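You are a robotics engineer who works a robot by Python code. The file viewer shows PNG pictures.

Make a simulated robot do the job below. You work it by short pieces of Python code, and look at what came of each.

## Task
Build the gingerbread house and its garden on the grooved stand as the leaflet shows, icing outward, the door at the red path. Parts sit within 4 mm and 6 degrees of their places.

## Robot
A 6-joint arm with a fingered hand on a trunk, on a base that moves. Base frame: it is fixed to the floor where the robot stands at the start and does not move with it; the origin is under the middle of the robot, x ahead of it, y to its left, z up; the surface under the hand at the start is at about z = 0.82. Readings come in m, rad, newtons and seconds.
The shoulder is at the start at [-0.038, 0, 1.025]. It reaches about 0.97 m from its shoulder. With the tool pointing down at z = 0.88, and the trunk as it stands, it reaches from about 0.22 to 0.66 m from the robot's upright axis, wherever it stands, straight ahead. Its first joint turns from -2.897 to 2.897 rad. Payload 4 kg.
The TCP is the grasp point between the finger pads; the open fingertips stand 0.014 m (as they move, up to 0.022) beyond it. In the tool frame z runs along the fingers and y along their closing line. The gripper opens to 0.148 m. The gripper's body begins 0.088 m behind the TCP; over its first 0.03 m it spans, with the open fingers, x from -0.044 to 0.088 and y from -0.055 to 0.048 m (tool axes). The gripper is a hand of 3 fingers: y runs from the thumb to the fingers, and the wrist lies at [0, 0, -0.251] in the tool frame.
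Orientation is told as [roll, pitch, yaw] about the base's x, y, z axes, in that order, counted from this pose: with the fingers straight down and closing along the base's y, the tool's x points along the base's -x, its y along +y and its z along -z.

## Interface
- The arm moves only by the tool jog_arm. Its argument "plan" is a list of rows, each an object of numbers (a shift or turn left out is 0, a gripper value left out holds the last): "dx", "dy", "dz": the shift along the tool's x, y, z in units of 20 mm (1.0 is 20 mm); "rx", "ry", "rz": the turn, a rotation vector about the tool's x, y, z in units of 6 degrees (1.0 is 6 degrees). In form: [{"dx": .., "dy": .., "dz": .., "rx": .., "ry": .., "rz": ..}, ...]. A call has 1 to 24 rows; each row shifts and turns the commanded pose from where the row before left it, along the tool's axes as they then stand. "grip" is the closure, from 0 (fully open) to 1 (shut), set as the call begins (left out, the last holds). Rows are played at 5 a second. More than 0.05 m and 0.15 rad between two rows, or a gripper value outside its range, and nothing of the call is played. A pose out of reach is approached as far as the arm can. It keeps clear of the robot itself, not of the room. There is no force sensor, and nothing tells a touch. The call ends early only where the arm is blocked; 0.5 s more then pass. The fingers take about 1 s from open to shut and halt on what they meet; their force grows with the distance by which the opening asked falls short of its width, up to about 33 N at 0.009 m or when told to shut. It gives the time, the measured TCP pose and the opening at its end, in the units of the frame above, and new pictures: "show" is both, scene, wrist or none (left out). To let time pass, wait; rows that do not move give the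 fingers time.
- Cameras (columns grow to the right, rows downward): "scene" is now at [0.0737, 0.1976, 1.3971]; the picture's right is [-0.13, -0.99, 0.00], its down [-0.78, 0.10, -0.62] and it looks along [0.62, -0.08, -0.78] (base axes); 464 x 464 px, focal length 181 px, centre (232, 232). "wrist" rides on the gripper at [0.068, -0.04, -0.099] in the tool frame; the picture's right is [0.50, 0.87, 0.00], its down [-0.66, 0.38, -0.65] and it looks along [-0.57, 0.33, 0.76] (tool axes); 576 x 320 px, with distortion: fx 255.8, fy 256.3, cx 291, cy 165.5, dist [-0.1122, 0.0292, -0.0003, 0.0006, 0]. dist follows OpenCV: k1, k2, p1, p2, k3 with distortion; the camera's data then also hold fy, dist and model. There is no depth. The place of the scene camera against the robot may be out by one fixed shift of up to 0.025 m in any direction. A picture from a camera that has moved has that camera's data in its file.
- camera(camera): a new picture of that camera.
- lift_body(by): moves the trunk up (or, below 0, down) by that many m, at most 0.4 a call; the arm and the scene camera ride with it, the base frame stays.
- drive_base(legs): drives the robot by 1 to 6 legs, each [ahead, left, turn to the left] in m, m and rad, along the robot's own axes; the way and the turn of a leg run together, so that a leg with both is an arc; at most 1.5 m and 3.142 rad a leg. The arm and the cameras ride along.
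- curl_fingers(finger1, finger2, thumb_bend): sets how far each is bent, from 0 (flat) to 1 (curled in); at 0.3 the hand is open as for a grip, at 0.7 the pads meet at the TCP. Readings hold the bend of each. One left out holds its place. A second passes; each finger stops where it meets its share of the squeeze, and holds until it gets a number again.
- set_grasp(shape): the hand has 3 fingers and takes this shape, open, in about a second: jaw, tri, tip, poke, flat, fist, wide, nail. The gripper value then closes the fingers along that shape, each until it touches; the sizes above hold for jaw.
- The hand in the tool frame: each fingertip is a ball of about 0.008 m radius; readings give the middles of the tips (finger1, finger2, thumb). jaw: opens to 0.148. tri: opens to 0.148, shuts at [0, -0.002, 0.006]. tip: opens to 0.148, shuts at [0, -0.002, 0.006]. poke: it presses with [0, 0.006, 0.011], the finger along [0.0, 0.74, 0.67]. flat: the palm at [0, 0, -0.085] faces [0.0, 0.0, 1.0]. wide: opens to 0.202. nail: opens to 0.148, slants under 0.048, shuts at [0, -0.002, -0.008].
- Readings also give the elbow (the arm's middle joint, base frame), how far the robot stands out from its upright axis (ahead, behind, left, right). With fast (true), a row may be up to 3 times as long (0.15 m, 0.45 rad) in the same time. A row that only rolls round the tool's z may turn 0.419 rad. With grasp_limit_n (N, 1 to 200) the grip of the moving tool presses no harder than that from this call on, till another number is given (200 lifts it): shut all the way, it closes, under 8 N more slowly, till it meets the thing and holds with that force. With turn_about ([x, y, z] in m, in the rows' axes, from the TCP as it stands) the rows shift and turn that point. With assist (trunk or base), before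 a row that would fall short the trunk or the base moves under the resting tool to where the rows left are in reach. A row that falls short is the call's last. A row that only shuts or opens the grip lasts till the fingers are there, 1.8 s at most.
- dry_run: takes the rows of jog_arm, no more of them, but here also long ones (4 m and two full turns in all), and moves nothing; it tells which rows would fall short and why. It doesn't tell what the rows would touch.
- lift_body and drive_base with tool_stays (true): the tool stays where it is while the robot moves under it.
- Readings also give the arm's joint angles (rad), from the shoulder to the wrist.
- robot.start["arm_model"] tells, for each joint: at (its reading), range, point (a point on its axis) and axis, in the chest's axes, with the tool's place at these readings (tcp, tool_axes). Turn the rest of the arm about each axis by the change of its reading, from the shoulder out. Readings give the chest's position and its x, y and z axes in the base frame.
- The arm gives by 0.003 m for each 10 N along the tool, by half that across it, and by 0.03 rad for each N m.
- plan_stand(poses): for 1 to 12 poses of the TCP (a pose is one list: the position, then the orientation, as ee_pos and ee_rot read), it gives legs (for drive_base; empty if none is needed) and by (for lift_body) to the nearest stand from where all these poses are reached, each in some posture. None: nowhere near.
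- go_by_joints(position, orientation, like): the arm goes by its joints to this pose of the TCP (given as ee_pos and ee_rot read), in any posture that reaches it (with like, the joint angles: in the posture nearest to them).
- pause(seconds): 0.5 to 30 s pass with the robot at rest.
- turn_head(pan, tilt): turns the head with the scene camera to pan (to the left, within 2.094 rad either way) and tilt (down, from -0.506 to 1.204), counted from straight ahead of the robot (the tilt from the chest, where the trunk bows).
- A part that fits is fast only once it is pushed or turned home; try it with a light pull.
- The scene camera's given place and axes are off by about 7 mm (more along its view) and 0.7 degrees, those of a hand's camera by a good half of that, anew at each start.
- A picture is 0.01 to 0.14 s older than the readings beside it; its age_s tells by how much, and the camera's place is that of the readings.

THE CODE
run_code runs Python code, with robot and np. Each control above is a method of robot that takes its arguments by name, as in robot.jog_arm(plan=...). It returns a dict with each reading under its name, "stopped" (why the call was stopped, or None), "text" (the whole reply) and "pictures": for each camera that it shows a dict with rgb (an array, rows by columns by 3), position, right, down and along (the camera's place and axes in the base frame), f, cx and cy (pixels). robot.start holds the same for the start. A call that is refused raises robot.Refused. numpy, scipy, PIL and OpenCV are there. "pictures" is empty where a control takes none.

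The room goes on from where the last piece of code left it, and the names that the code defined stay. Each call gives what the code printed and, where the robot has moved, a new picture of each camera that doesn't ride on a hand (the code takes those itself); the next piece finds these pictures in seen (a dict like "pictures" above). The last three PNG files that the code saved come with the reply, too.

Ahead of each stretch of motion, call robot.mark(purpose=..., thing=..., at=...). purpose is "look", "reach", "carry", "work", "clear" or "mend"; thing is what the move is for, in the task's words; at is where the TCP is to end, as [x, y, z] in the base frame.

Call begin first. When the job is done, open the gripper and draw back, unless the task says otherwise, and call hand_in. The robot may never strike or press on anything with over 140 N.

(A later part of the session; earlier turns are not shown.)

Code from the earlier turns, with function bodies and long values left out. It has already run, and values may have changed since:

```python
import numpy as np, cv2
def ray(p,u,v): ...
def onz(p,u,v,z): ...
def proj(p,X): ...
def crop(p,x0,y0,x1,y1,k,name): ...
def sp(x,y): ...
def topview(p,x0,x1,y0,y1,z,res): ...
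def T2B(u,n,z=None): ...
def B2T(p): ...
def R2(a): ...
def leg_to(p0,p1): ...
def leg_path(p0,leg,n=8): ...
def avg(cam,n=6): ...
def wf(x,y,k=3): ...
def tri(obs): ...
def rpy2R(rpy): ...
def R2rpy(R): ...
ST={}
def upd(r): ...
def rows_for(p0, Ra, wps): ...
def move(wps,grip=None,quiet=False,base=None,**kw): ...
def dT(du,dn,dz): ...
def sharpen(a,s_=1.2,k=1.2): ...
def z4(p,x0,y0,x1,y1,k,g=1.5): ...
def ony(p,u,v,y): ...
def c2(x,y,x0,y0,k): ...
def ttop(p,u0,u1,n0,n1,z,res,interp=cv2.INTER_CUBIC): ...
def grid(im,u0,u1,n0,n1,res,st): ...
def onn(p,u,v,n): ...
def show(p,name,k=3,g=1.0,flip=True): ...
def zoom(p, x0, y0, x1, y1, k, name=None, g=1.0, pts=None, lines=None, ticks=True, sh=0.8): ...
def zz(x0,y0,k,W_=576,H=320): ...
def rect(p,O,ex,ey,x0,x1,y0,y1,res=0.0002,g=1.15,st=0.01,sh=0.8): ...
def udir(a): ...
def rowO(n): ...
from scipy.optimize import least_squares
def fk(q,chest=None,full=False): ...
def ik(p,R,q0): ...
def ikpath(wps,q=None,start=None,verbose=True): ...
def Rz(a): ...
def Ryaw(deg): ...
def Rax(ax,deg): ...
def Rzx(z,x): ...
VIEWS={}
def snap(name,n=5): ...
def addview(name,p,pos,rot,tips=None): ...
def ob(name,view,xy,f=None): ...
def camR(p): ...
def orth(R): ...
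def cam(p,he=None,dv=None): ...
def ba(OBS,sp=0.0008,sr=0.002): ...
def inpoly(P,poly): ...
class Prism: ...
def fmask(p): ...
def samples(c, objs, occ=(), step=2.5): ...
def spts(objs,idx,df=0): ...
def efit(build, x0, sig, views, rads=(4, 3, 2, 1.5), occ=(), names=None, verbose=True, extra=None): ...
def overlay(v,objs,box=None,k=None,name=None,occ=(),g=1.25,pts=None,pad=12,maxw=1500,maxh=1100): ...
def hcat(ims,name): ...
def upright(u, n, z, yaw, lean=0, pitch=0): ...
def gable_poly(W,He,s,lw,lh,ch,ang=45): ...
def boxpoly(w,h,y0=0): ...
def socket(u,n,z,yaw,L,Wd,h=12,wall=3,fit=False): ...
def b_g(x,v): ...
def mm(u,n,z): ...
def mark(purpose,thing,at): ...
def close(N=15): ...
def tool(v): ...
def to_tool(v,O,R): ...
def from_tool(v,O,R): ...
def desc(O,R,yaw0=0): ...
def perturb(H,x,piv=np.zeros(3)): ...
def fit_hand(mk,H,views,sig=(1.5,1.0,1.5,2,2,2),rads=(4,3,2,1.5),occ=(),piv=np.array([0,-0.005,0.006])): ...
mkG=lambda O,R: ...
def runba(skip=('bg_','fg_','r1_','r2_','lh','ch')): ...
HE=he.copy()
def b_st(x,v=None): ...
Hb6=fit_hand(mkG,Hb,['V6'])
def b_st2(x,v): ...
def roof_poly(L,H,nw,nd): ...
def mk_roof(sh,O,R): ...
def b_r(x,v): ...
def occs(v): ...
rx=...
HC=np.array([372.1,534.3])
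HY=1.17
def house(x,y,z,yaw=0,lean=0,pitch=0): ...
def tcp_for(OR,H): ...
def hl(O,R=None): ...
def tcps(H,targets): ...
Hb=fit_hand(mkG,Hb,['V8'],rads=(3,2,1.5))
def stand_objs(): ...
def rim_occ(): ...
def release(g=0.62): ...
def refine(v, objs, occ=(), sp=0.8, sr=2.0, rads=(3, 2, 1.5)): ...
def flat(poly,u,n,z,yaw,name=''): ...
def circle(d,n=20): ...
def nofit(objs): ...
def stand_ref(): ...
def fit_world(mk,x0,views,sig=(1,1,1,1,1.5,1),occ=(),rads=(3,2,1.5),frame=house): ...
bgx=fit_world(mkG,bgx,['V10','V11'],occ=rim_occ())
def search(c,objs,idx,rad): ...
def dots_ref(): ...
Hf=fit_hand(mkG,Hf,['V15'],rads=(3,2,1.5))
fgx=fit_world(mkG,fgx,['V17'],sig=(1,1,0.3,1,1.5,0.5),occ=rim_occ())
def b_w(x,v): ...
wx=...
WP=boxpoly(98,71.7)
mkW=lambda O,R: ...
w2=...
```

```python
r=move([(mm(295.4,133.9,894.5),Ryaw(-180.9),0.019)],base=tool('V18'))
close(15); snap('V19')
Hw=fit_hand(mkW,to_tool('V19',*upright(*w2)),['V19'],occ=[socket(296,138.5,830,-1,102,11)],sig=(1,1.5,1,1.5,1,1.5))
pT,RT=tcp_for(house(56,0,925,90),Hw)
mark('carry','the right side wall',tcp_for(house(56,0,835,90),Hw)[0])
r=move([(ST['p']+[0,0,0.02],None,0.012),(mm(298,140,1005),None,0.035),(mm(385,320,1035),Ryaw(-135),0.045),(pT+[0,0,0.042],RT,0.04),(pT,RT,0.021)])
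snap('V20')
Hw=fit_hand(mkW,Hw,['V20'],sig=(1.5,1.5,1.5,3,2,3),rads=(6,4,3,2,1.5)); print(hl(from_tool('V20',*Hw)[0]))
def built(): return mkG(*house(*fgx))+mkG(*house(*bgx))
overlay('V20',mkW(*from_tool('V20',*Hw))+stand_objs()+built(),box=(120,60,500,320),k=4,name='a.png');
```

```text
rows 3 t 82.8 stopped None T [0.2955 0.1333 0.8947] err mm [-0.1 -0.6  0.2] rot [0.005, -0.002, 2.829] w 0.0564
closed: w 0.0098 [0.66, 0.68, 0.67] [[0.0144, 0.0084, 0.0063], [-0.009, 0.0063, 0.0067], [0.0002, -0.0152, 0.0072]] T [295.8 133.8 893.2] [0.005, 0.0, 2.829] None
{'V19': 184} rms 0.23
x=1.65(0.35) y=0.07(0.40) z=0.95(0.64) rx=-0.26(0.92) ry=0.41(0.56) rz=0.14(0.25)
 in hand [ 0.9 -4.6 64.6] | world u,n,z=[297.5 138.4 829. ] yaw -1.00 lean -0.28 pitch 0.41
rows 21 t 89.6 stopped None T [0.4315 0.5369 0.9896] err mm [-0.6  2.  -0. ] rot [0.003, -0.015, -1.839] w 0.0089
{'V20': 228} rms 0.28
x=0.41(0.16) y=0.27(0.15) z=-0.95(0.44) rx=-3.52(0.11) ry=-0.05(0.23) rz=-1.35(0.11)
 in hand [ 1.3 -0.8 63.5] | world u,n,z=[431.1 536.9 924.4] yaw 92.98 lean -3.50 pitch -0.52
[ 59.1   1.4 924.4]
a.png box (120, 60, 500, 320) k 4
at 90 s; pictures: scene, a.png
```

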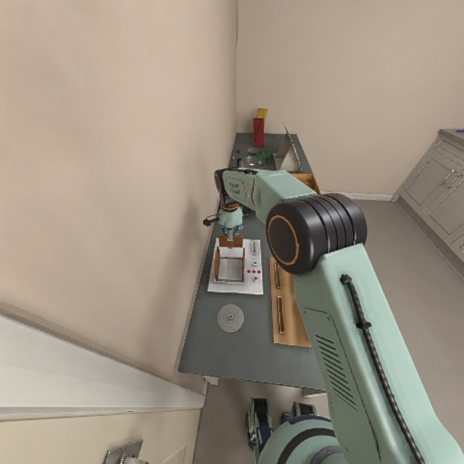

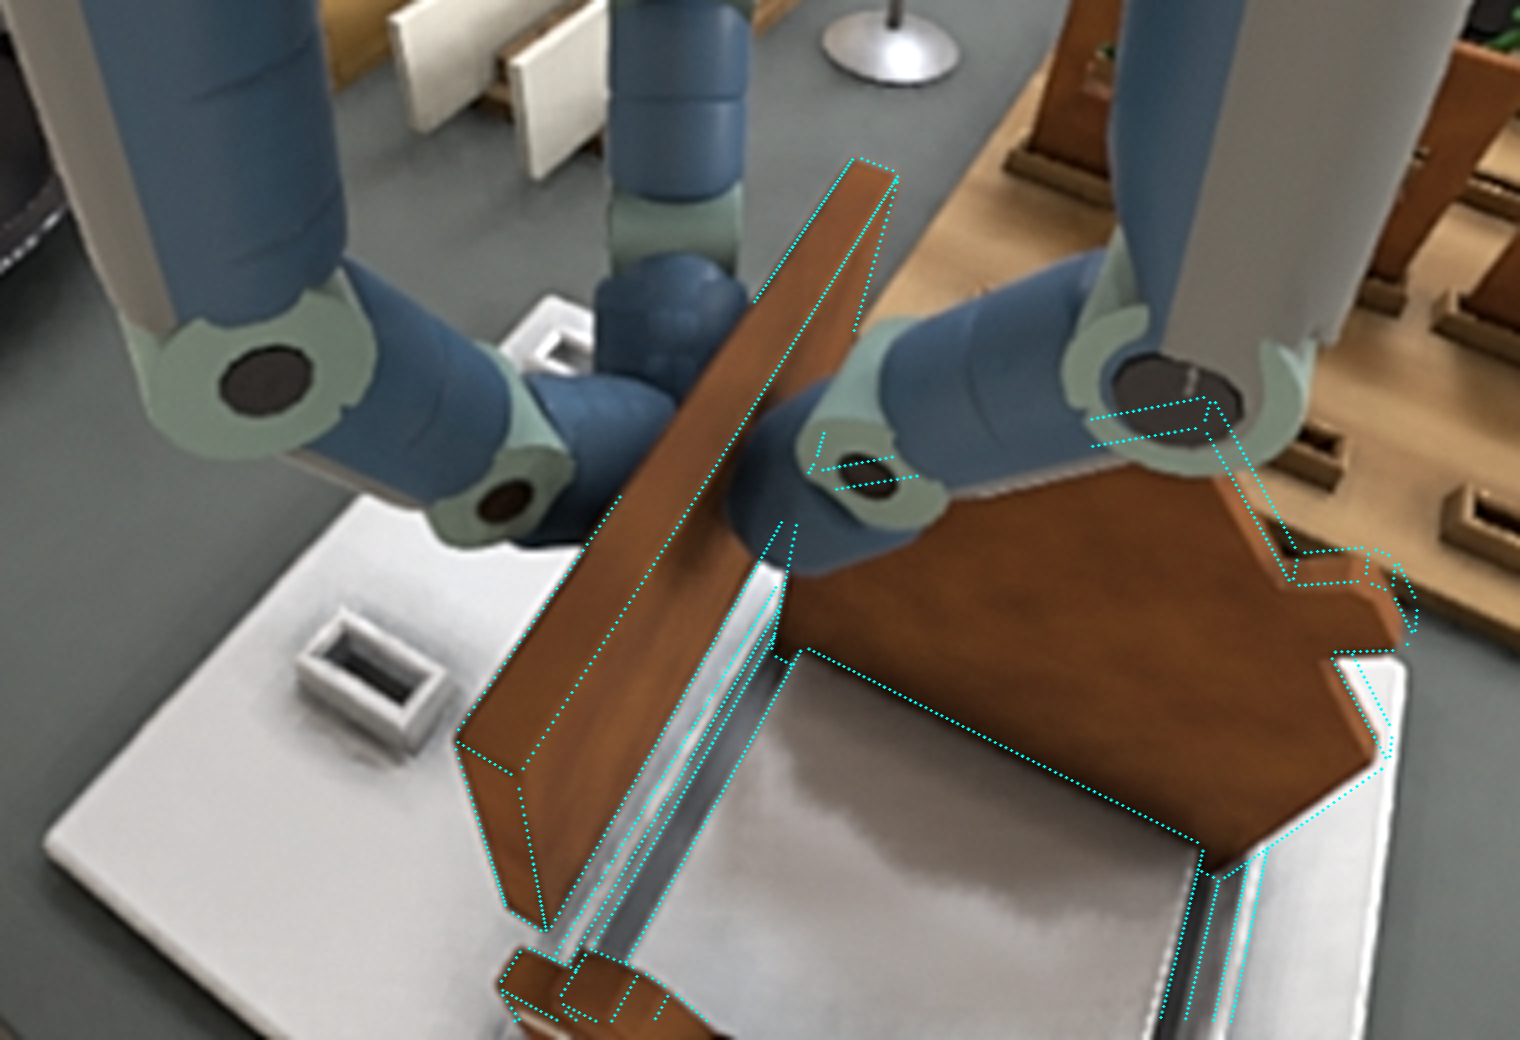

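```python
FP={'closed':[[(305,0),(590,0),(645,360),(740,430),(800,455),(850,460),(805,590),(700,590),(680,560),(570,525),(500,510),(465,420)],[(808,0),(950,0),(925,380),(880,380),(850,465),(808,460)],[(1215,0),(1545,0),(1365,440),(1345,520),(1260,545),(1190,535),(1085,560),(1060,595),(960,615),(900,570),(915,500),(1010,420),(1185,365)]],
'open':[[(245,0),(555,0),(485,420),(580,500),(610,530),(690,545),(730,600),(700,675),(580,685),(490,665),(380,570),(285,545),(255,440)],[(820,0),(938,0),(932,370),(875,405),(820,370)],[(1255,0),(1590,0),(1570,440),(1540,545),(1440,572),(1370,568),(1240,615),(1210,650),(1100,680),(1030,630),(1050,555),(1130,470),(1335,385)]]}
_fm0=fmask
def fmask(p):
    if 'fm2' not in p:
        p.pop('fm',None); m=_fm0(p)[::-1,::-1].astype('uint8').copy(); ty=p['tips'][2][1]
        key='closed' if ty>-0.02 else 'open' if ty>-0.05 else None
        if key:
            m2=np.zeros_like(m)
            for pl in FP[key]: cv2.fillPoly(m2,[(np.array(pl)/3).round().astype('i4')],1)
            hsv=cv2.cvtColor(p['rgb'][::-1,::-1].copy(),cv2.COLOR_RGB2HSV).astype(int)
            blue=cv2.morphologyEx(((hsv[...,0]>95)&(hsv[...,0]<118)&(hsv[...,1]>70)).astype('uint8'),cv2.MORPH_OPEN,np.ones((3,3),'uint8'))
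            m=cv2.dilate(m2|blue,np.ones((3,3),'uint8'))
        p['fm']=m[::-1,::-1]>0; p['fm2']=1
    return p['fm']
WL=[0.6,2.5,2.5]
from scipy.sparse import lil_matrix
def gfit(build,x0,sig,views,names,rads=(3,2,1.5),sp=0.7,sr=1.5,she=(1.0,3.0)):
    global HE
    nx=len(x0); nv=len(views); x0=np.array(x0,float); sig=np.array(sig,float); he0=HE.copy()
    sv=np.array([sp]*3+[sr]*3)/1000; sh=np.array([she[0]]*3+[she[1]]*3)/1000
    y=np.zeros(nx+6+6*nv)
    for v in views: fmask(VIEWS[v])
    def un(y): return x0+y[:nx]*sig,he0+y[nx:nx+6]*sh,y[nx+6:].reshape(-1,6)*sv
    for rad in rads:
        x,he,dv=un(y); D=[]
        for i,v in enumerate(views):
            c=cam(VIEWS[v],he,dv[i]); objs=build(x,v); idx=samples(c,objs,step=3); D.append((idx,)+search(c,objs,idx,rad))
        def f(y):
            x,he,dv=un(y); res=[]
            for i,v in enumerate(views):
                idx,tq,nr,w_=D[i]; e=((proj(cam(VIEWS[v],he,dv[i]),spts(build(x,v),idx))-tq)*nr).sum(1); sc=0.25*rad
                res.append(w_*np.sign(e)*sc*np.sqrt(np.log1p((e/sc)**2))/1.0)
            return np.concatenate(res+[y])
        m=sum(len(d[0]) for d in D); S=lil_matrix((m+len(y),len(y))); j=0
        for i,d in enumerate(D):
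            S[j:j+len(d[0]),:nx+6]=1; S[j:j+len(d[0]),nx+6+6*i:nx+12+6*i]=1; j+=len(d[0])
        for k in range(len(y)): S[m+k,k]=1
        s_=least_squares(f,y,jac_sparsity=S,max_nfev=8); y=s_.x
    x,he,dv=un(y); J=s_.jac.toarray(); sd=np.sqrt(np.diag(np.linalg.inv(J.T@J)))
    print('rms %.2f'%np.sqrt(np.mean(s_.fun**2)),' '.join('%s=%.2f(%.2f)'%(names[i],x[i],sd[i]*sig[i]) for i in range(nx)))
    print('he',(he*1000).round(2),(sd[nx:nx+6]*sh*1000).round(2))
    for i,v in enumerate(views): print(v,len(D[i][0]),(dv[i]*1000).round(1),end=' | ')
    print()
    return x,he,dict(zip(views,dv))
def hs(q,x,y,z,yaw=0,lean=0,pitch=0):
    w_=np.array(q[:2])+R2(np.radians(q[2]))@np.array([x,y]); return upright(w_[0],w_[1],z,q[2]+yaw,lean,pitch)
HELD={'V6':lambda:mkG(*from_tool('V6',*Hb6)),'V7':lambda:mkG(*from_tool('V7',*Hb)),'V14':lambda:mkG(*from_tool('V14',*Hf)),'V15':lambda:mkG(*from_tool('V15',*Hf)),'V20':lambda:mkW(*from_tool('V20',*Hw))}
HELDC={k:nofit(f()) for k,f in HELD.items()}
def b_all(x,v):
    q=x[:3]; zt,Li,Wi,zd,dd,dx,dy,dp=x[3:11]; gp=gable_poly(*x[11:17]); t=x[17]/1000; zf=x[18]
    o=[flat(boxpoly(Li,Wi,-Wi/2),q[0],q[1],zt,q[2])]
    for k in range(3):
        w_=np.array(q[:2])+R2(np.radians(q[2]))@np.array([dx,dy-k*dp]); o.append(flat(circle(dd,16),w_[0],w_[1],zd,0,'cyl'))
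    if v in('V10','V11','V14','V15','V17','V20'): o.append(Prism(gp,t,*hs(q,x[19],x[20],zf,180+x[21],x[22])))
    if v in('V17','V20'): o.append(Prism(gp,t,*hs(q,x[23],x[24],zf,x[25],x[26])))
    return o+RIM+HELDC.get(v,[])
RIM=rim_occ()[1:]; _pl=rim_occ()[0]; _pl.O[2]-=0.001; RIM.append(_pl)
nm='u n yaw zt Li Wi zd dd dx dy dp W He s lw lh ch t zf bx by byaw blean fx fy fyaw flean'.split()
ax0=[*HC,HY,848,102.8,99.2,835,17.6,0,-79.6,22.2,120,72.5,44.4,17,14.2,3,7.1,834.5,-0.5,54.4,0,0,0,-53.4,0,0]
asg=[1,1,.5,1.5,1,1,1.5,1,.5,1,.5,1,1,1,1,1,1,.3,1.5,1,1,.5,.5,1,1,.5,.5]
import time; t0=time.time()
ax,he2,dv2=gfit(b_all,ax0,asg,['W0','V6','V7','V10','V11','V14','V15','V17','V20'],nm); print(time.time()-t0, HE*1000)
```

```text
rms 0.24 u=371.78(0.45) n=534.20(0.45) yaw=1.43(0.13) zt=848.83(0.78) Li=103.58(0.30) Wi=98.01(0.29) zd=835.16(1.02) dd=17.40(0.13) dx=0.57(0.31) dy=-79.83(0.25) dp=22.01(0.13) W=119.78(0.38) He=72.07(0.78) s=44.64(0.25) lw=17.42(0.34) lh=14.14(0.18) ch=2.64(0.37) t=7.33(0.15) zf=834.34(0.95) bx=0.92(0.16) by=54.70(0.25) byaw=-0.08(0.12) blean=-0.01(0.14) fx=-0.20(0.24) fy=-54.60(0.32) fyaw=0.10(0.18) flean=-0.11(0.18)
he [ 2.7  -0.39  0.29 -2.92  7.18 -3.05] [0.52 0.61 0.69 1.34 1.51 1.85]
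W0 62 [ 0.   0.3  0.1  0.4 -0.2  0.6] | V6 168 [-0.5  0.1 -0.3 -0.5  0.3  0.9] | V7 193 [ 0.7 -0.2 -1.8  0.5 -0.5  0.8] | V10 424 [-0.5  0.2 -0.2  0.7  0.3 -0.8] | V11 310 [ 0.1  0.1  0.   0.  -0.1 -0. ] | V14 405 [ 0.2 -0.4  0.4  0.1 -0.1 -0.1] | V15 348 [-0.1  0.3  0.3  0.4  0.1 -0.6] | V17 494 [ 0.1 -0.6 -0.3 -0.5 -0.1  0.5] | V20 297 [ 0.1  0.1  1.6  0.2  1.  -0.9] | 
13.537260293960571 [ 3.26272676 -0.10139461  0.04600785 -1.65167874  6.99881391 -1.16306603]
at 90 s; pictures: none, as the robot has not moved
```

```python
HE=he2.copy()
for v in dv2: VIEWS[v]['dv']=dv2[v]
HC=ax[:2].copy(); HY=float(ax[2]); ZF=834.3
GP=gable_poly(119.9,72.1,44.6,17.3,14.1,2.7,45); 
bgx=[0.92,54.7,ZF,179.92,0,0]; fgx=[-0.2,-54.6,ZF,0.1,-0.1,0]
def stand_objs():
    o=b_st([*HC,HY,848.6,103.4,98.4,130,126,10.2]); o[1].fit=True; return o
def stand_ref(): return [flat(boxpoly(103.5,98.2,-49.1),*HC,848.8,HY)]
def dots_ref():
    return [flat(circle(17.4,20),*(HC+R2(np.radians(HY))@np.array([0.57,-79.83-k*22.01])),835.16,0,'cyl') for k in range(3)]
Hw=fit_hand(mkW,Hw,['V20'],rads=(2,1.5)); print(hl(from_tool('V20',*Hw)[0]))
r=move(tcps(Hw,[(house(56.4,0,918,90),0.005,0.03)]),base=tool('V20'))
snap('V21'); Hw=fit_hand(mkW,Hw,['V21'],rads=(3,2,1.5))
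refine('V21',built()+stand_ref(),occ=mkW(*from_tool('V21',*Hw))+RIM,rads=(3,2,1.5))
def wall_report(v,H):
    O,R=from_tool(v,*H); print(desc(O,R),'foot',hl(O),'foot ends',hl(O+R[:,0]*0.049),hl(O-R[:,0]*0.049),'top ends',hl(O+R[:,0]*0.049+R[:,1]*0.0717),hl(O-R[:,0]*0.049+R[:,1]*0.0717))
wall_report('V21',Hw)
overlay('V21',mkW(*from_tool('V21',*Hw))+stand_objs()+built(),box=(200,80,500,320),k=5,name='a.png');
```

```text
{'V20': 231} rms 0.27
x=-0.18(0.18) y=-0.65(0.20) z=-0.56(0.62) rx=-0.01(0.12) ry=-0.13(0.23) rz=-0.14(0.10)
 in hand [ 1.  -1.4 63. ] | world u,n,z=[430.5 536.8 926.6] yaw 93.06 lean -3.44 pitch -0.65
[ 58.7   1.1 926.6]
rows 3 t 90.5 stopped None T [0.432  0.5326 0.9817] err mm [-2.  -1.9  0.9] rot [-0.054, -0.003, -1.87] w 0.0089
{'V21': 230} rms 0.23
x=0.13(0.18) y=-0.20(0.22) z=-0.66(0.68) rx=-0.10(0.13) ry=-0.05(0.23) rz=-0.09(0.10)
 in hand [ 1.1 -1.5 62.3] | world u,n,z=[427.8 534.  918.3] yaw 91.46 lean -0.49 pitch 0.17
{'V21': 361} rms 0.29
x=1.27(0.18) y=0.88(0.13) z=1.42(0.22) rx=0.86(1.43) ry=2.77(1.35) rz=-0.06(1.09)
u,n,z=[428.5 535.2 919.7] yaw 91.45 lean -0.32 pitch 0.17 foot [ 5.680e+01 -4.000e-01  9.197e+02] foot ends [ 56.8  48.6 919.9] [ 56.8 -49.4 919.6] top ends [ 56.4  48.4 991.6] [ 56.4 -49.6 991.3]
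a.png box (200, 80, 500, 320) k 5
at 91 s; pictures: scene, a.png
```

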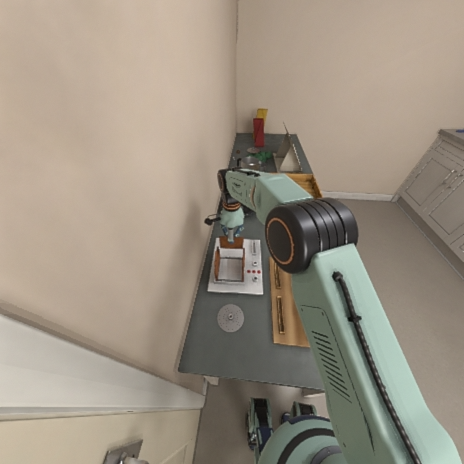

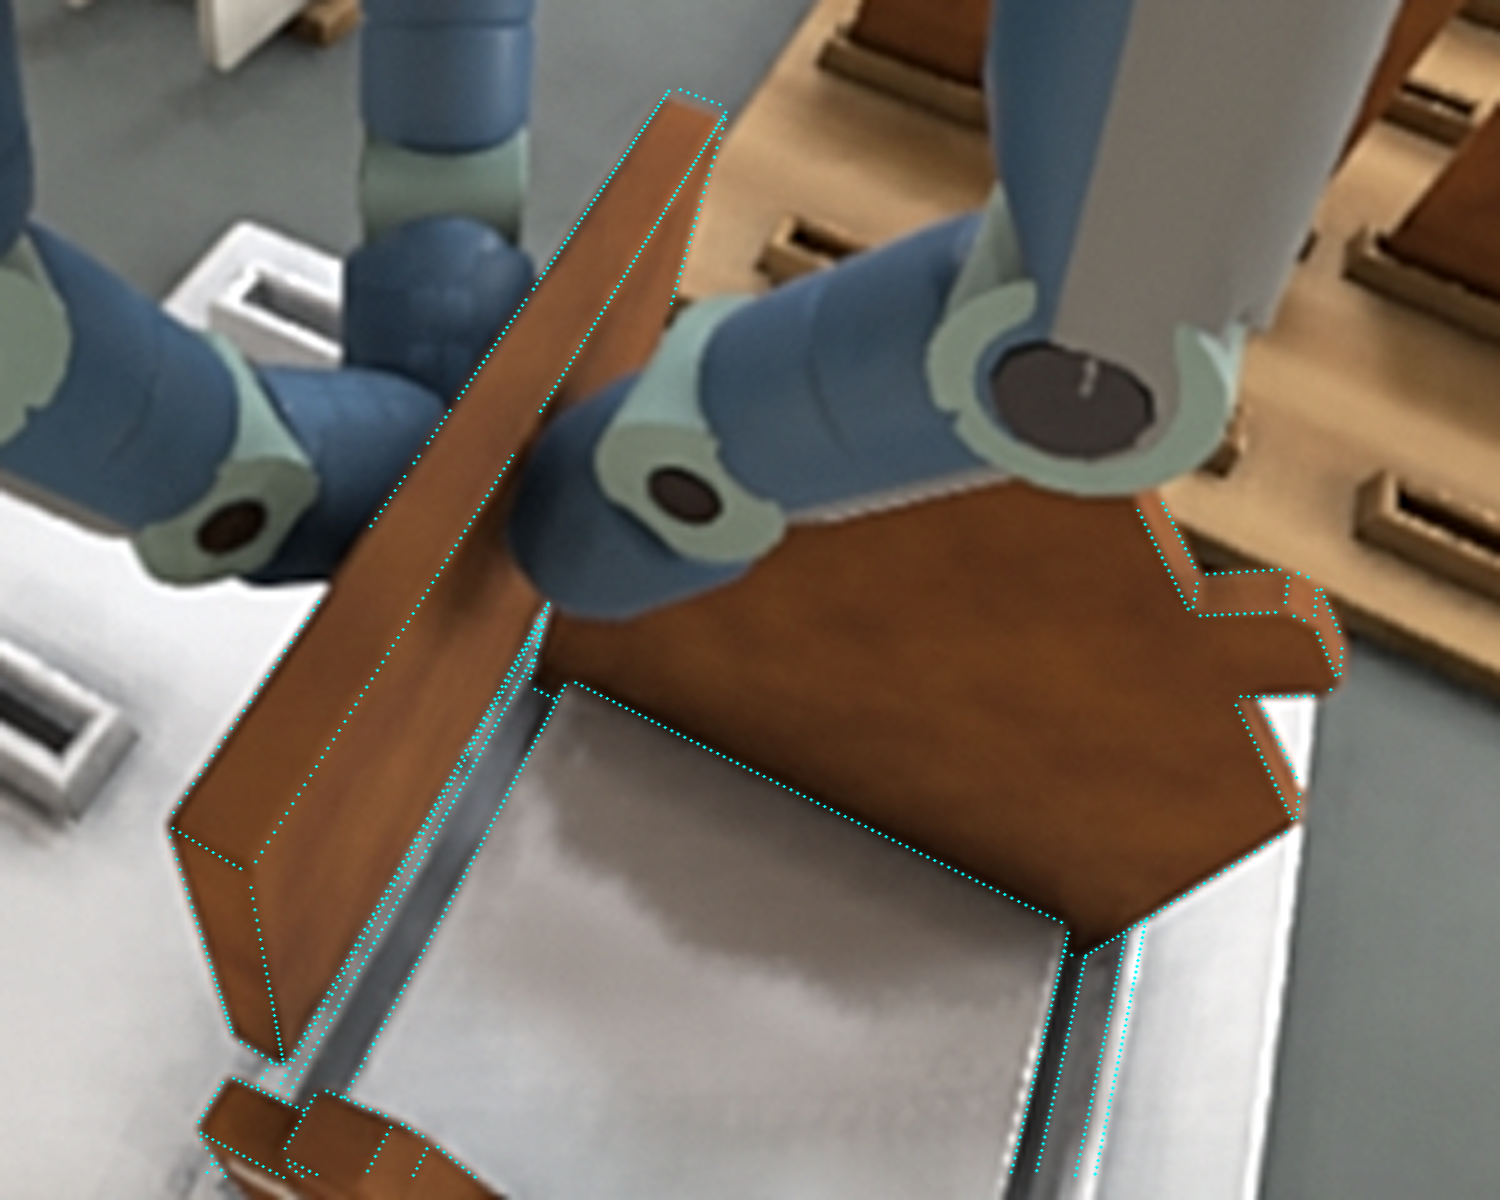

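```python
r=move(tcps(Hw,[(house(56.4,0,905,90),0.008,0.03),(house(56.4,0,853,90),0.013,0.03)]),base=tool('V21'))
snap('V22'); Hw=fit_hand(mkW,Hw,['V22'],rads=(3,2,1.5),occ=nofit(built()))
refine('V22',built()+stand_ref(),occ=mkW(*from_tool('V22',*Hw))+RIM,rads=(3,2,1.5))
wall_report('V22',Hw)
overlay('V22',mkW(*from_tool('V22',*Hw))+stand_objs()+built(),box=(200,80,500,320),k=4,name='a.png');
```

```text
rows 6 t 92.1 stopped None T [0.4319 0.5346 0.9135] err mm [-1.6  0.2 -1.6] rot [-0.062, -0.002, -1.868] w 0.0089
{'V22': 192} rms 0.30
x=0.82(0.49) y=-0.56(0.28) z=-1.73(0.87) rx=-0.21(0.14) ry=-1.72(0.89) rz=-4.22(0.28)
 in hand [ 0.5 -1.9 60.6] | world u,n,z=[426.9 535.1 853.6] yaw 95.87 lean 0.03 pitch -1.29
{'V22': 630} rms 0.25
x=0.74(0.08) y=0.49(0.08) z=0.92(0.19) rx=2.03(0.80) ry=2.71(1.07) rz=-1.07(1.08)
u,n,z=[427.3 535.9 854.6] yaw 95.81 lean 0.21 pitch -1.20 foot [5.550e+01 3.000e-01 8.546e+02] foot ends [ 51.8  49.2 853.6] [ 59.2 -48.5 855.6] top ends [ 51.9  50.7 925.2] [ 59.4 -47.  927.3]
a.png box (200, 80, 500, 320) k 4
at 92 s; pictures: scene, a.png
```

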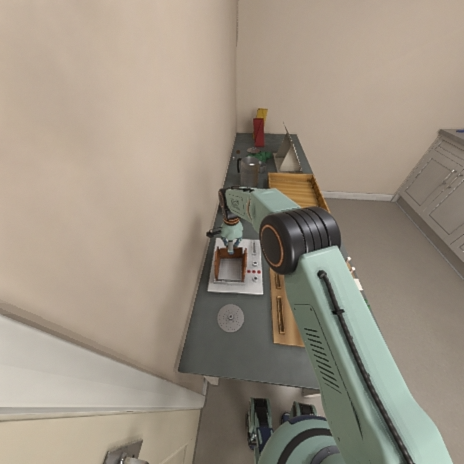

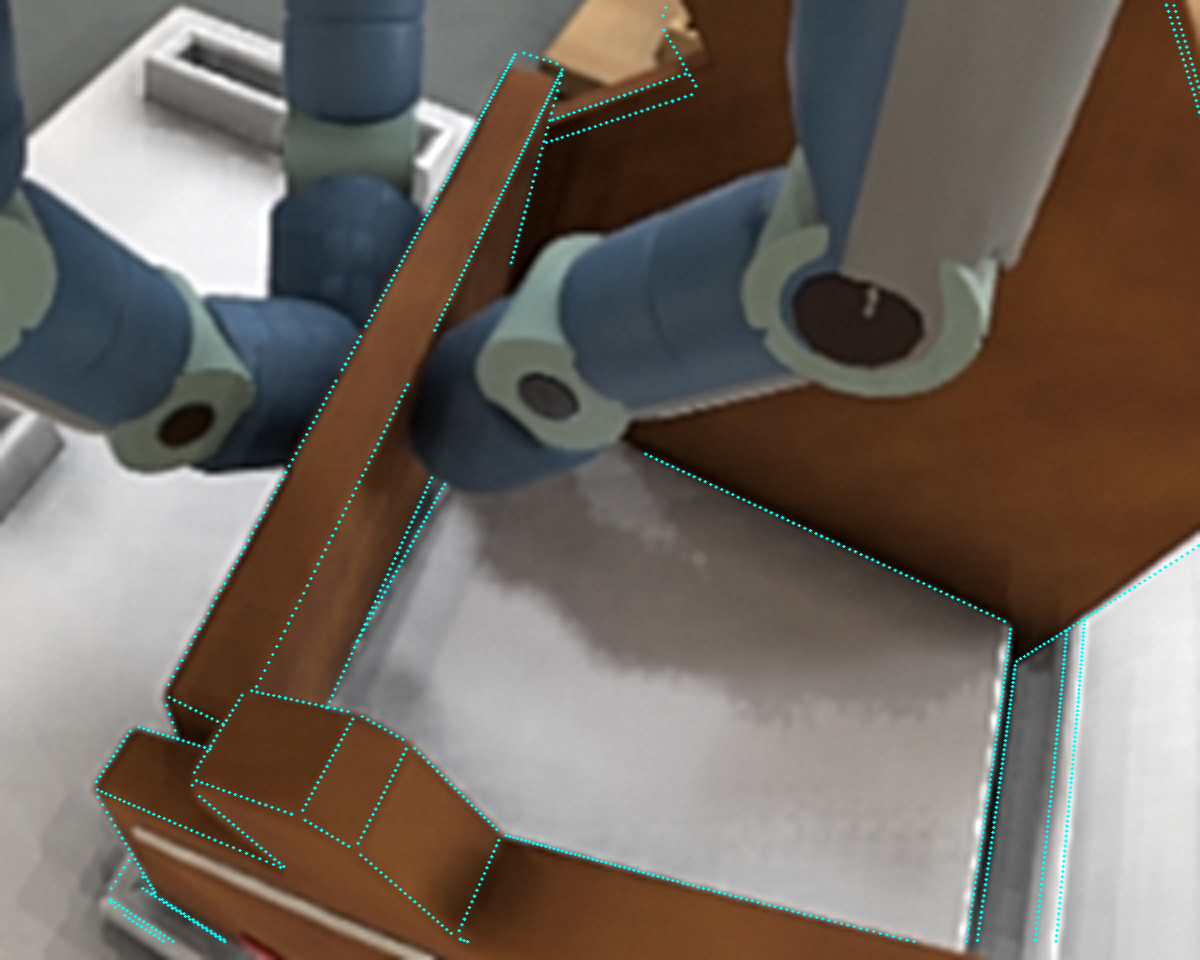

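```python
print(VIEWS['V20']['tips'].tolist(),VIEWS['V21']['tips'].tolist(),VIEWS['V22']['tips'].tolist())
Hw=fit_hand(mkW,perturb(Hw,[0.3,0,0.8,0,1.2,0],np.array([0,-0.005,0.006])),['V22'],sig=(1,1,0.7,1,0.6,1),rads=(2,1.5),occ=nofit(built())); wall_report('V22',Hw)
r=move(tcps(Hw,[(house(56.4,0,852,90),0.008,0.04)]),base=tool('V22'))
snap('V23'); print(r['fingertips']); Hw=fit_hand(mkW,Hw,['V23'],sig=(1,1,0.7,1,0.6,2),rads=(4,3,2,1.5),occ=nofit(built()))
refine('V23',built()+stand_ref(),occ=mkW(*from_tool('V23',*Hw))+RIM,rads=(3,2,1.5))
wall_report('V23',Hw)
overlay('V23',mkW(*from_tool('V23',*Hw))+stand_objs()+built(),box=(200,80,400,320),k=4,name='a.png');
```

```text
[[0.0075, 0.0051, 0.0033], [-0.004, 0.005, 0.0046], [0.0001, -0.0127, 0.0066]] [[0.0075, 0.0051, 0.0033], [-0.004, 0.005, 0.0046], [0.0001, -0.0127, 0.0066]] [[0.0075, 0.0052, 0.003], [-0.0036, 0.0054, 0.0055], [0.0001, -0.0127, 0.0066]]
{'V22': 190} rms 0.28
x=0.18(0.37) y=0.16(0.18) z=-0.03(0.54) rx=0.24(0.13) ry=0.26(0.49) rz=-0.43(0.17)
 in hand [ 2.4 -2.  61.3] | world u,n,z=[427.1 537.8 853.8] yaw 96.14 lean 0.29 pitch 0.30
u,n,z=[427.1 537.8 853.8] yaw 96.14 lean 0.29 pitch 0.30 foot [ 55.4   2.2 853.8] foot ends [ 51.4  51.1 854.1] [ 59.5 -46.6 853.6] top ends [ 51.8  50.7 925.8] [ 59.8 -47.  925.3]
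rows 3 t 93.0 stopped None T [0.433  0.5326 0.9121] err mm [-0.8 -0.3 -1. ] rot [-0.055, -0.007, -1.948] w 0.0089
[[0.0075, 0.0052, 0.003], [-0.0036, 0.0054, 0.0055], [0.0001, -0.0127, 0.0066]]
{'V23': 199} rms 0.25
x=-0.50(0.29) y=-0.05(0.15) z=-0.57(0.45) rx=-0.36(0.14) ry=0.05(0.44) rz=0.17(0.16)
 in hand [ 1.9 -1.7 60.8] | world u,n,z=[428.6 535.3 851.4] yaw 91.28 lean -0.69 pitch 0.05
{'V23': 644} rms 0.24
x=0.31(0.08) y=0.10(0.08) z=1.13(0.19) rx=0.10(0.80) ry=3.65(1.00) rz=0.51(0.97)
u,n,z=[428.7 535.4 852.6] yaw 91.31 lean -0.49 pitch -0.00 foot [ 5.690e+01 -2.000e-01  8.526e+02] foot ends [ 57.   48.8 852.6] [ 56.8 -49.2 852.6] top ends [ 56.4  48.8 924.3] [ 56.2 -49.2 924.3]
a.png box (200, 80, 400, 320) k 4
at 93 s; pictures: scene, a.png
```

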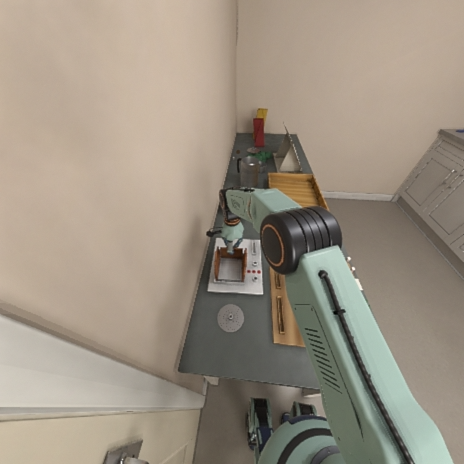

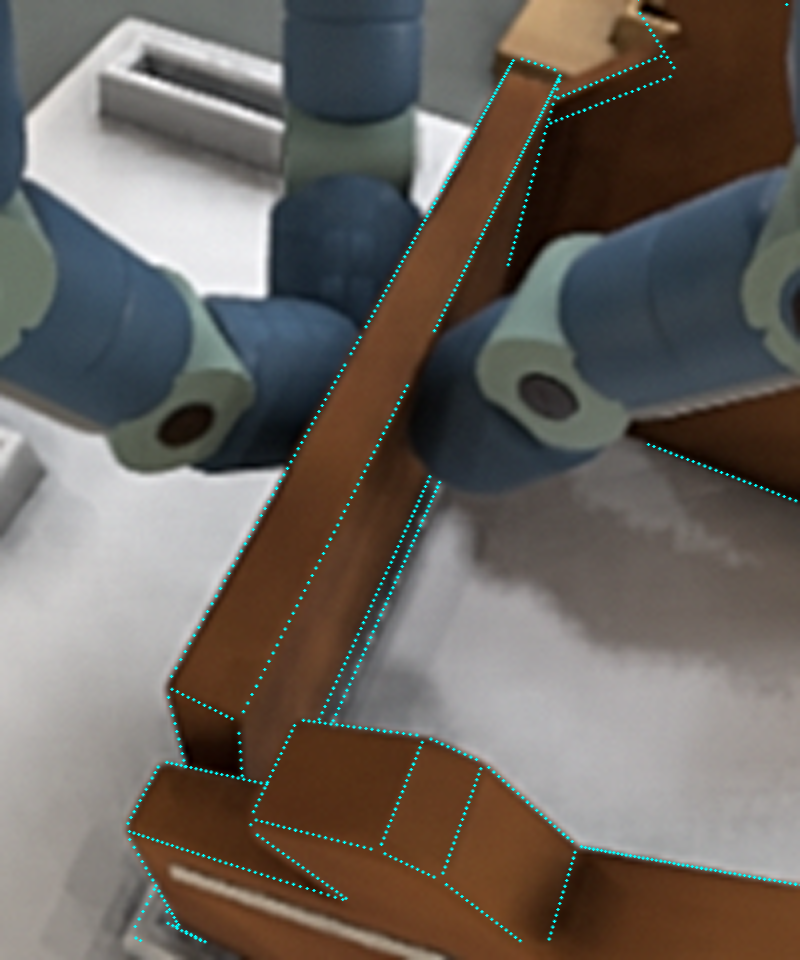

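```python
r=move(tcps(Hw,[(house(56.5,0,847,90),0.01,0.03),(house(56.5,0,833.5,90),0.007,0.03)]),base=tool('V23'))
snap('V24'); print(r['fingertips']); Hw=fit_hand(mkW,Hw,['V24'],sig=(1,1,1,1,0.6,2),rads=(4,3,2,1.5),occ=nofit(built())+RIM)
refine('V24',built()+stand_ref(),occ=mkW(*from_tool('V24',*Hw))+RIM,rads=(3,2,1.5))
wall_report('V24',Hw)
overlay('V24',mkW(*from_tool('V24',*Hw))+stand_objs()+built(),box=(200,80,400,320),k=4,name='a.png');
```

```text
rows 3 t 94.0 stopped None T [0.4321 0.5324 0.896 ] err mm [-2.2 -0.7  2. ] rot [-0.064, -0.006, -1.953] w 0.009
[[0.0075, 0.0052, 0.003], [-0.0031, 0.0067, 0.0044], [0.0001, -0.0127, 0.0066]]
{'V24': 165} rms 0.23
x=0.77(0.41) y=-0.11(0.34) z=-0.73(0.78) rx=-0.32(0.82) ry=-0.19(0.56) rz=0.14(0.19)
 in hand [ 2.5 -1.5 60. ] | world u,n,z=[427.7 535.9 837. ] yaw 91.00 lean -0.44 pitch -0.18
{'V24': 597} rms 0.32
x=0.45(0.07) y=-0.03(0.10) z=-0.40(0.14) rx=2.19(0.92) ry=4.70(0.78) rz=1.40(0.75)
u,n,z=[427.8 536.  836.6] yaw 91.08 lean -0.15 pitch -0.14 foot [5.600e+01 4.000e-01 8.366e+02] foot ends [ 56.3  49.4 836.5] [ 55.7 -48.6 836.7] top ends [ 56.2  49.6 908.2] [ 55.6 -48.4 908.4]
a.png box (200, 80, 400, 320) k 4
at 94 s; pictures: scene, a.png
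```

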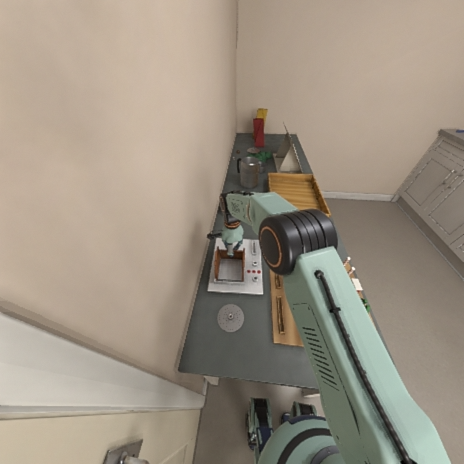

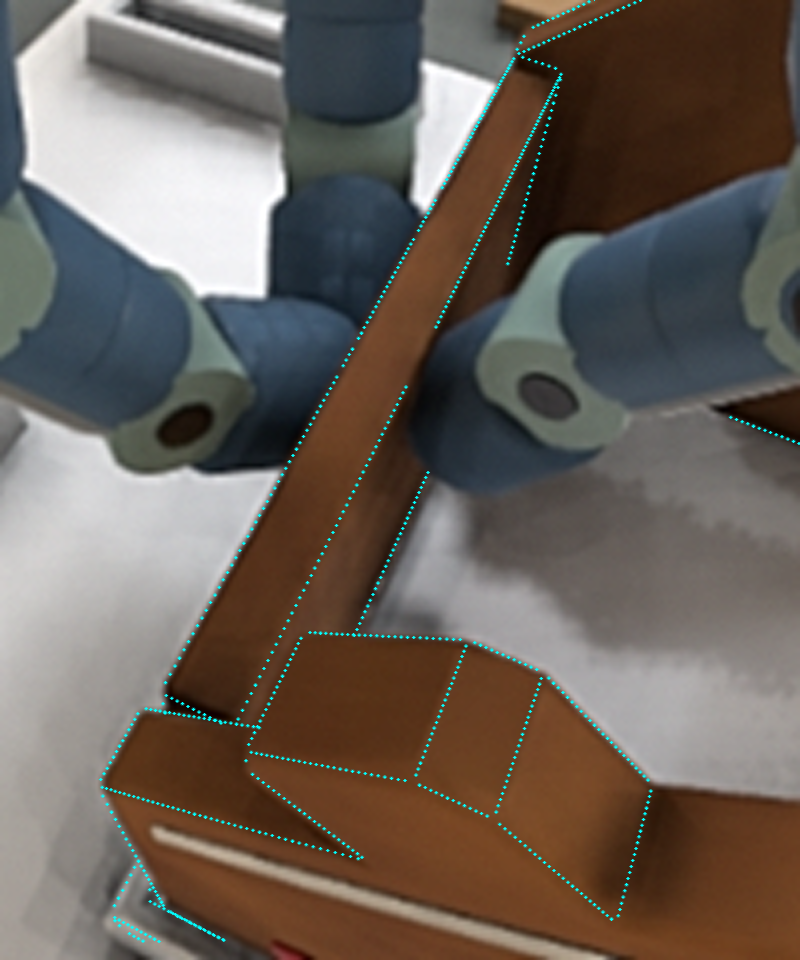

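```python
mark('clear','the right side wall',ST['p']+[0,0,0.11])
release(0.64)
r=move([(ST['p']+[0,0,0.03],None,0.015),(ST['p']+[0,0,0.11],None,0.03)])
snap('V25')
rwx=[56.2,0.3,ZF,90,0,0]
refine('V25',built()+stand_ref(),occ=mkW(*house(*rwx))+RIM)
rwx=fit_world(mkW,rwx,['V25'],sig=(1,1,1.5,1,1.5,0.3),occ=nofit(built())+RIM)
overlay('V25',mkW(*house(*rwx))+stand_objs()+built(),box=(150,100,500,320),k=4,name='a.png')
mark('reach','the left side wall',mm(173,135,894.5))
r=move([(mm(230,210,1000),Ryaw(-165),0.045,0.14),(mm(173,134.8,950),Ryaw(-180.8),0.03,0.14)])
snap('V26')
w1=fit_world(mkW,[173,139.7,830,-0.8,0,0],['V26'],sig=(1.5,1.5,0.5,1,.3,.3),occ=[socket(173,139.7,830,-1,102,11)],frame=upright)
overlay('V26',mkW(*upright(*w1))+nofit([socket(173,139.7,830,-1,102,11)]),box=(60,60,520,320),k=3,name='b.png');
```

```text
open w 0.0532 None
rows 5 t 96.6 stopped None T [0.4329 0.532  1.0026] err mm [2.4 1.2 0.5] rot [-0.062, -0.008, -1.953] w 0.0528
{'V25': 330} rms 0.31
x=1.55(0.22) y=1.54(0.20) z=0.61(0.28) rx=0.62(1.66) ry=1.35(1.45) rz=1.52(1.34)
{'V25': 148} rms 0.39
x=55.75(0.22) y=0.80(0.48) z=834.96(1.41) yaw=89.68(0.19) lean=0.48(0.20) pitch=-0.04(0.28)
a.png box (150, 100, 500, 320) k 4
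rows 13 t 99.7 stopped None T [0.1741 0.1338 0.9517] err mm [ 0.8 -1.2  1.7] rot [0.002, 0.003, 2.839] w 0.0528
{'V26': 199} rms 0.31
x=171.95(0.40) y=140.17(0.30) z=830.24(0.45) yaw=-0.80(0.13) lean=0.28(0.24) pitch=0.04(0.26)
b.png box (60, 60, 520, 320) k 3
at 100 s; pictures: scene, a.png, b.png
```

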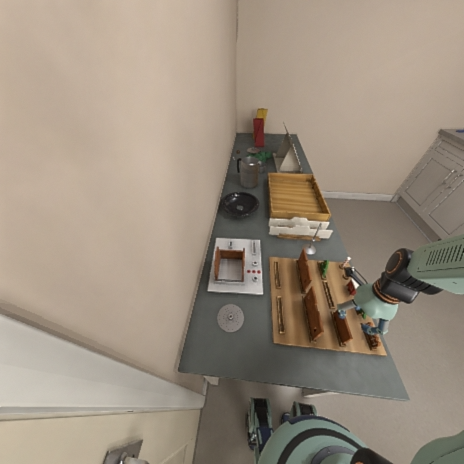

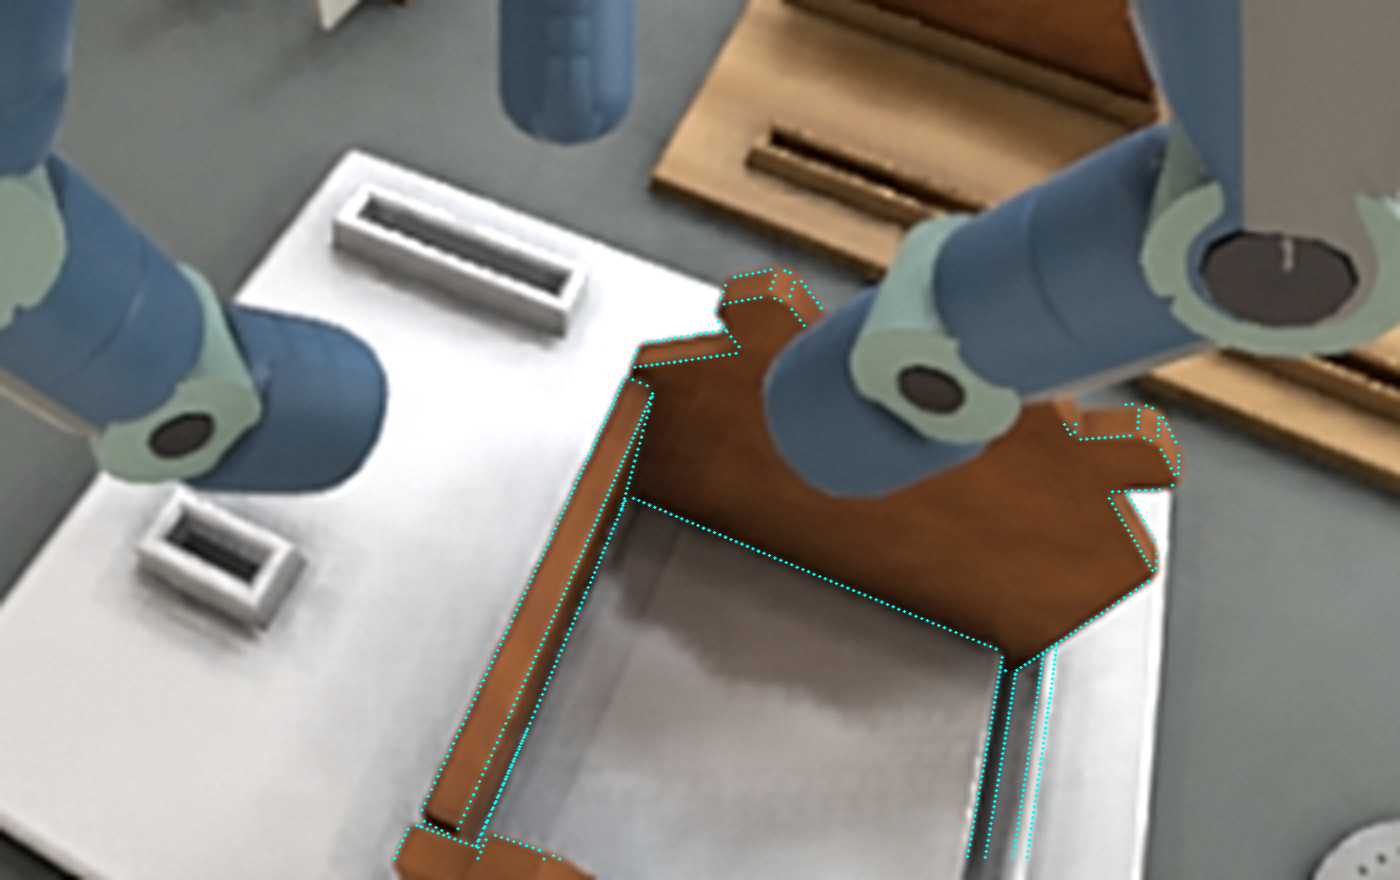

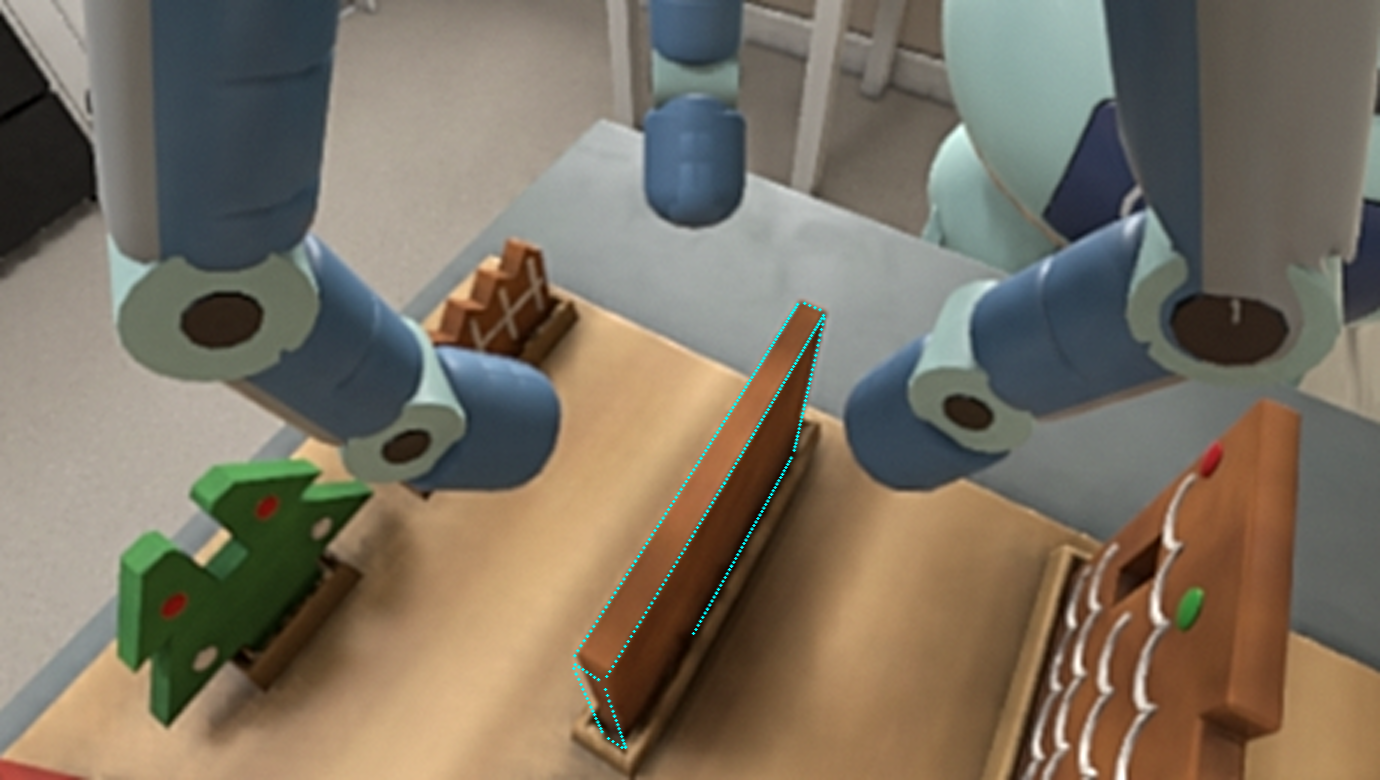

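```python
def pinch(f=0.63,th=0.78):
    r=upd(robot.curl_fingers(finger1=f,finger2=f,thumb_bend=th))
    print('pinch: w',r['gripper_width'],r['bend'],r['fingertips'],r['stopped']); return r
r=move([(mm(172.0,139.7,894.5),Ryaw(-180.8),0.019)],base=tool('V26'))
pinch(); snap('V27')
Hw=fit_hand(mkW,to_tool('V27',*upright(*w1)),['V27'],occ=[socket(172.5,140,830,-1,102,11)],sig=(1,1.5,1,1.5,1,1.5))
overlay('V27',mkW(*from_tool('V27',*Hw))+nofit([socket(172.5,140,830,-1,102,11)]),box=(60,60,520,320),k=3,name='b.png');
```

```text
rows 3 t 100.7 stopped None T [0.1733 0.1399 0.895 ] err mm [ 1.3 -0.2  0.5] rot [-0.004, -0.006, 2.837] w 0.0528
pinch: w 0.0121 [0.62, 0.62, 0.69] [[0.0178, 0.0137, 0.0066], [-0.0192, 0.0133, 0.007], [0.0005, -0.0074, 0.0041]] None
{'V27': 159} rms 0.28
x=-0.70(0.19) y=1.70(0.23) z=0.56(0.45) rx=2.05(0.61) ry=-0.19(0.33) rz=-0.05(0.20)
 in hand [-2.1 -0.1 66.2] | world u,n,z=[171.1 140.6 829.5] yaw -0.75 lean 2.33 pitch -0.16
b.png box (60, 60, 520, 320) k 3
at 102 s; pictures: scene, b.png
```

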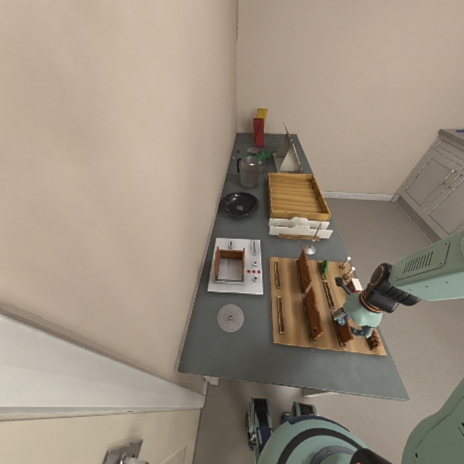

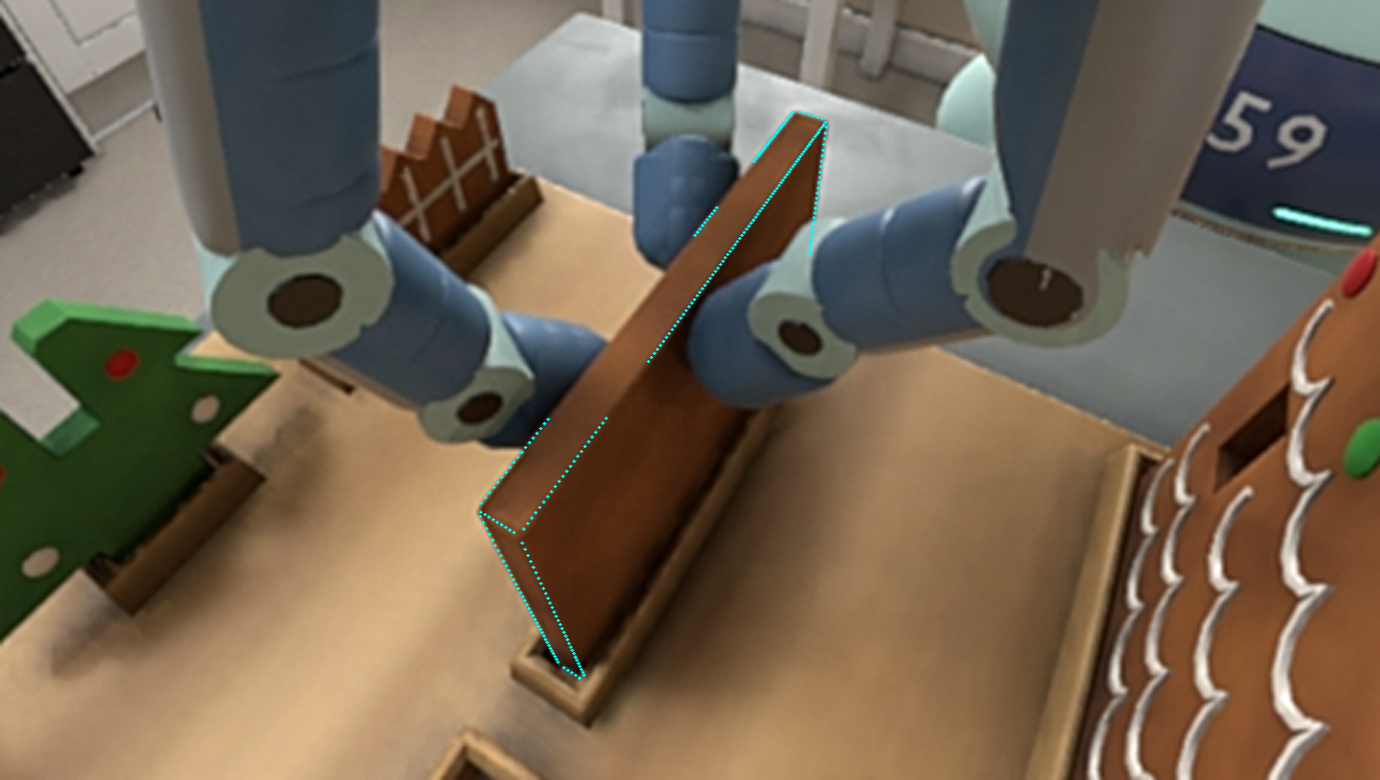

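```python
pT,RT=tcp_for(house(-56.4,0,922,-90),Hw); RT=Ryaw(91.4); pT=mm(*(HC+R2(np.radians(HY))@np.array([-55,0])),990)
mark('carry','the left side wall',pT+[0,0,-0.09])
r=move([(ST['p']+[0,0,0.02],None,0.012),(mm(180,145,1005),None,0.035),(mm(230,260,1020),Ryaw(-90),0.04,0.145),(mm(275,400,1035),Ryaw(0),0.04,0.145),(pT+[0,0,0.045],RT,0.04,0.145),(pT,RT,0.022)])
snap('V28'); print(r['fingertips'],r['joint angles'])
Hw=fit_hand(mkW,Hw,['V28'],sig=(1.5,1.5,1.5,3,2,3),rads=(6,4,3,2,1.5))
def built(): return mkG(*house(*fgx))+mkG(*house(*bgx))+mkW(*house(*rwx))
refine('V28',built()+stand_ref()+dots_ref(),occ=mkW(*from_tool('V28',*Hw))+RIM,rads=(4,3,2,1.5))
wall_report('V28',Hw)
overlay('V28',mkW(*from_tool('V28',*Hw))+stand_objs()+built(),box=(120,60,500,320),k=4,name='a.png');
```

```text
rows 42 t 111.1 stopped None T [0.3194 0.5325 0.9907] err mm [ 2.4 -1.   0.7] rot [0.003, 0.003, 1.296] w 0.0113
[[0.0182, 0.0124, 0.0057], [-0.0186, 0.0116, 0.0049], [-0.0003, -0.0067, 0.0048]] [-0.529, 0.482, 0.0, 1.6, -0.084, 0.949, -2.588]
{'V28': 198} rms 0.27
x=0.06(0.15) y=-0.26(0.15) z=1.10(0.36) rx=-1.89(0.12) ry=-1.73(0.23) rz=0.58(0.13)
 in hand [-3.9  1.6 67.1] | world u,n,z=[317.1 535.5 923.8] yaw -89.86 lean -0.04 pitch -1.63
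{'V28': 441} rms 0.29
x=0.34(0.20) y=-1.17(0.12) z=1.51(0.20) rx=0.06(1.09) ry=-0.65(1.39) rz=0.51(1.30)
u,n,z=[317.8 534.5 925.4] yaw -89.83 lean -0.00 pitch -1.64 foot [-54.    1.6 925.4] foot ends [-55.1 -47.4 923.9] [-52.9  50.6 926.8] top ends [-55.1 -49.4 995.6] [-53.   48.5 998.4]
a.png box (120, 60, 500, 320) k 4
at 111 s; pictures: scene, a.png
```

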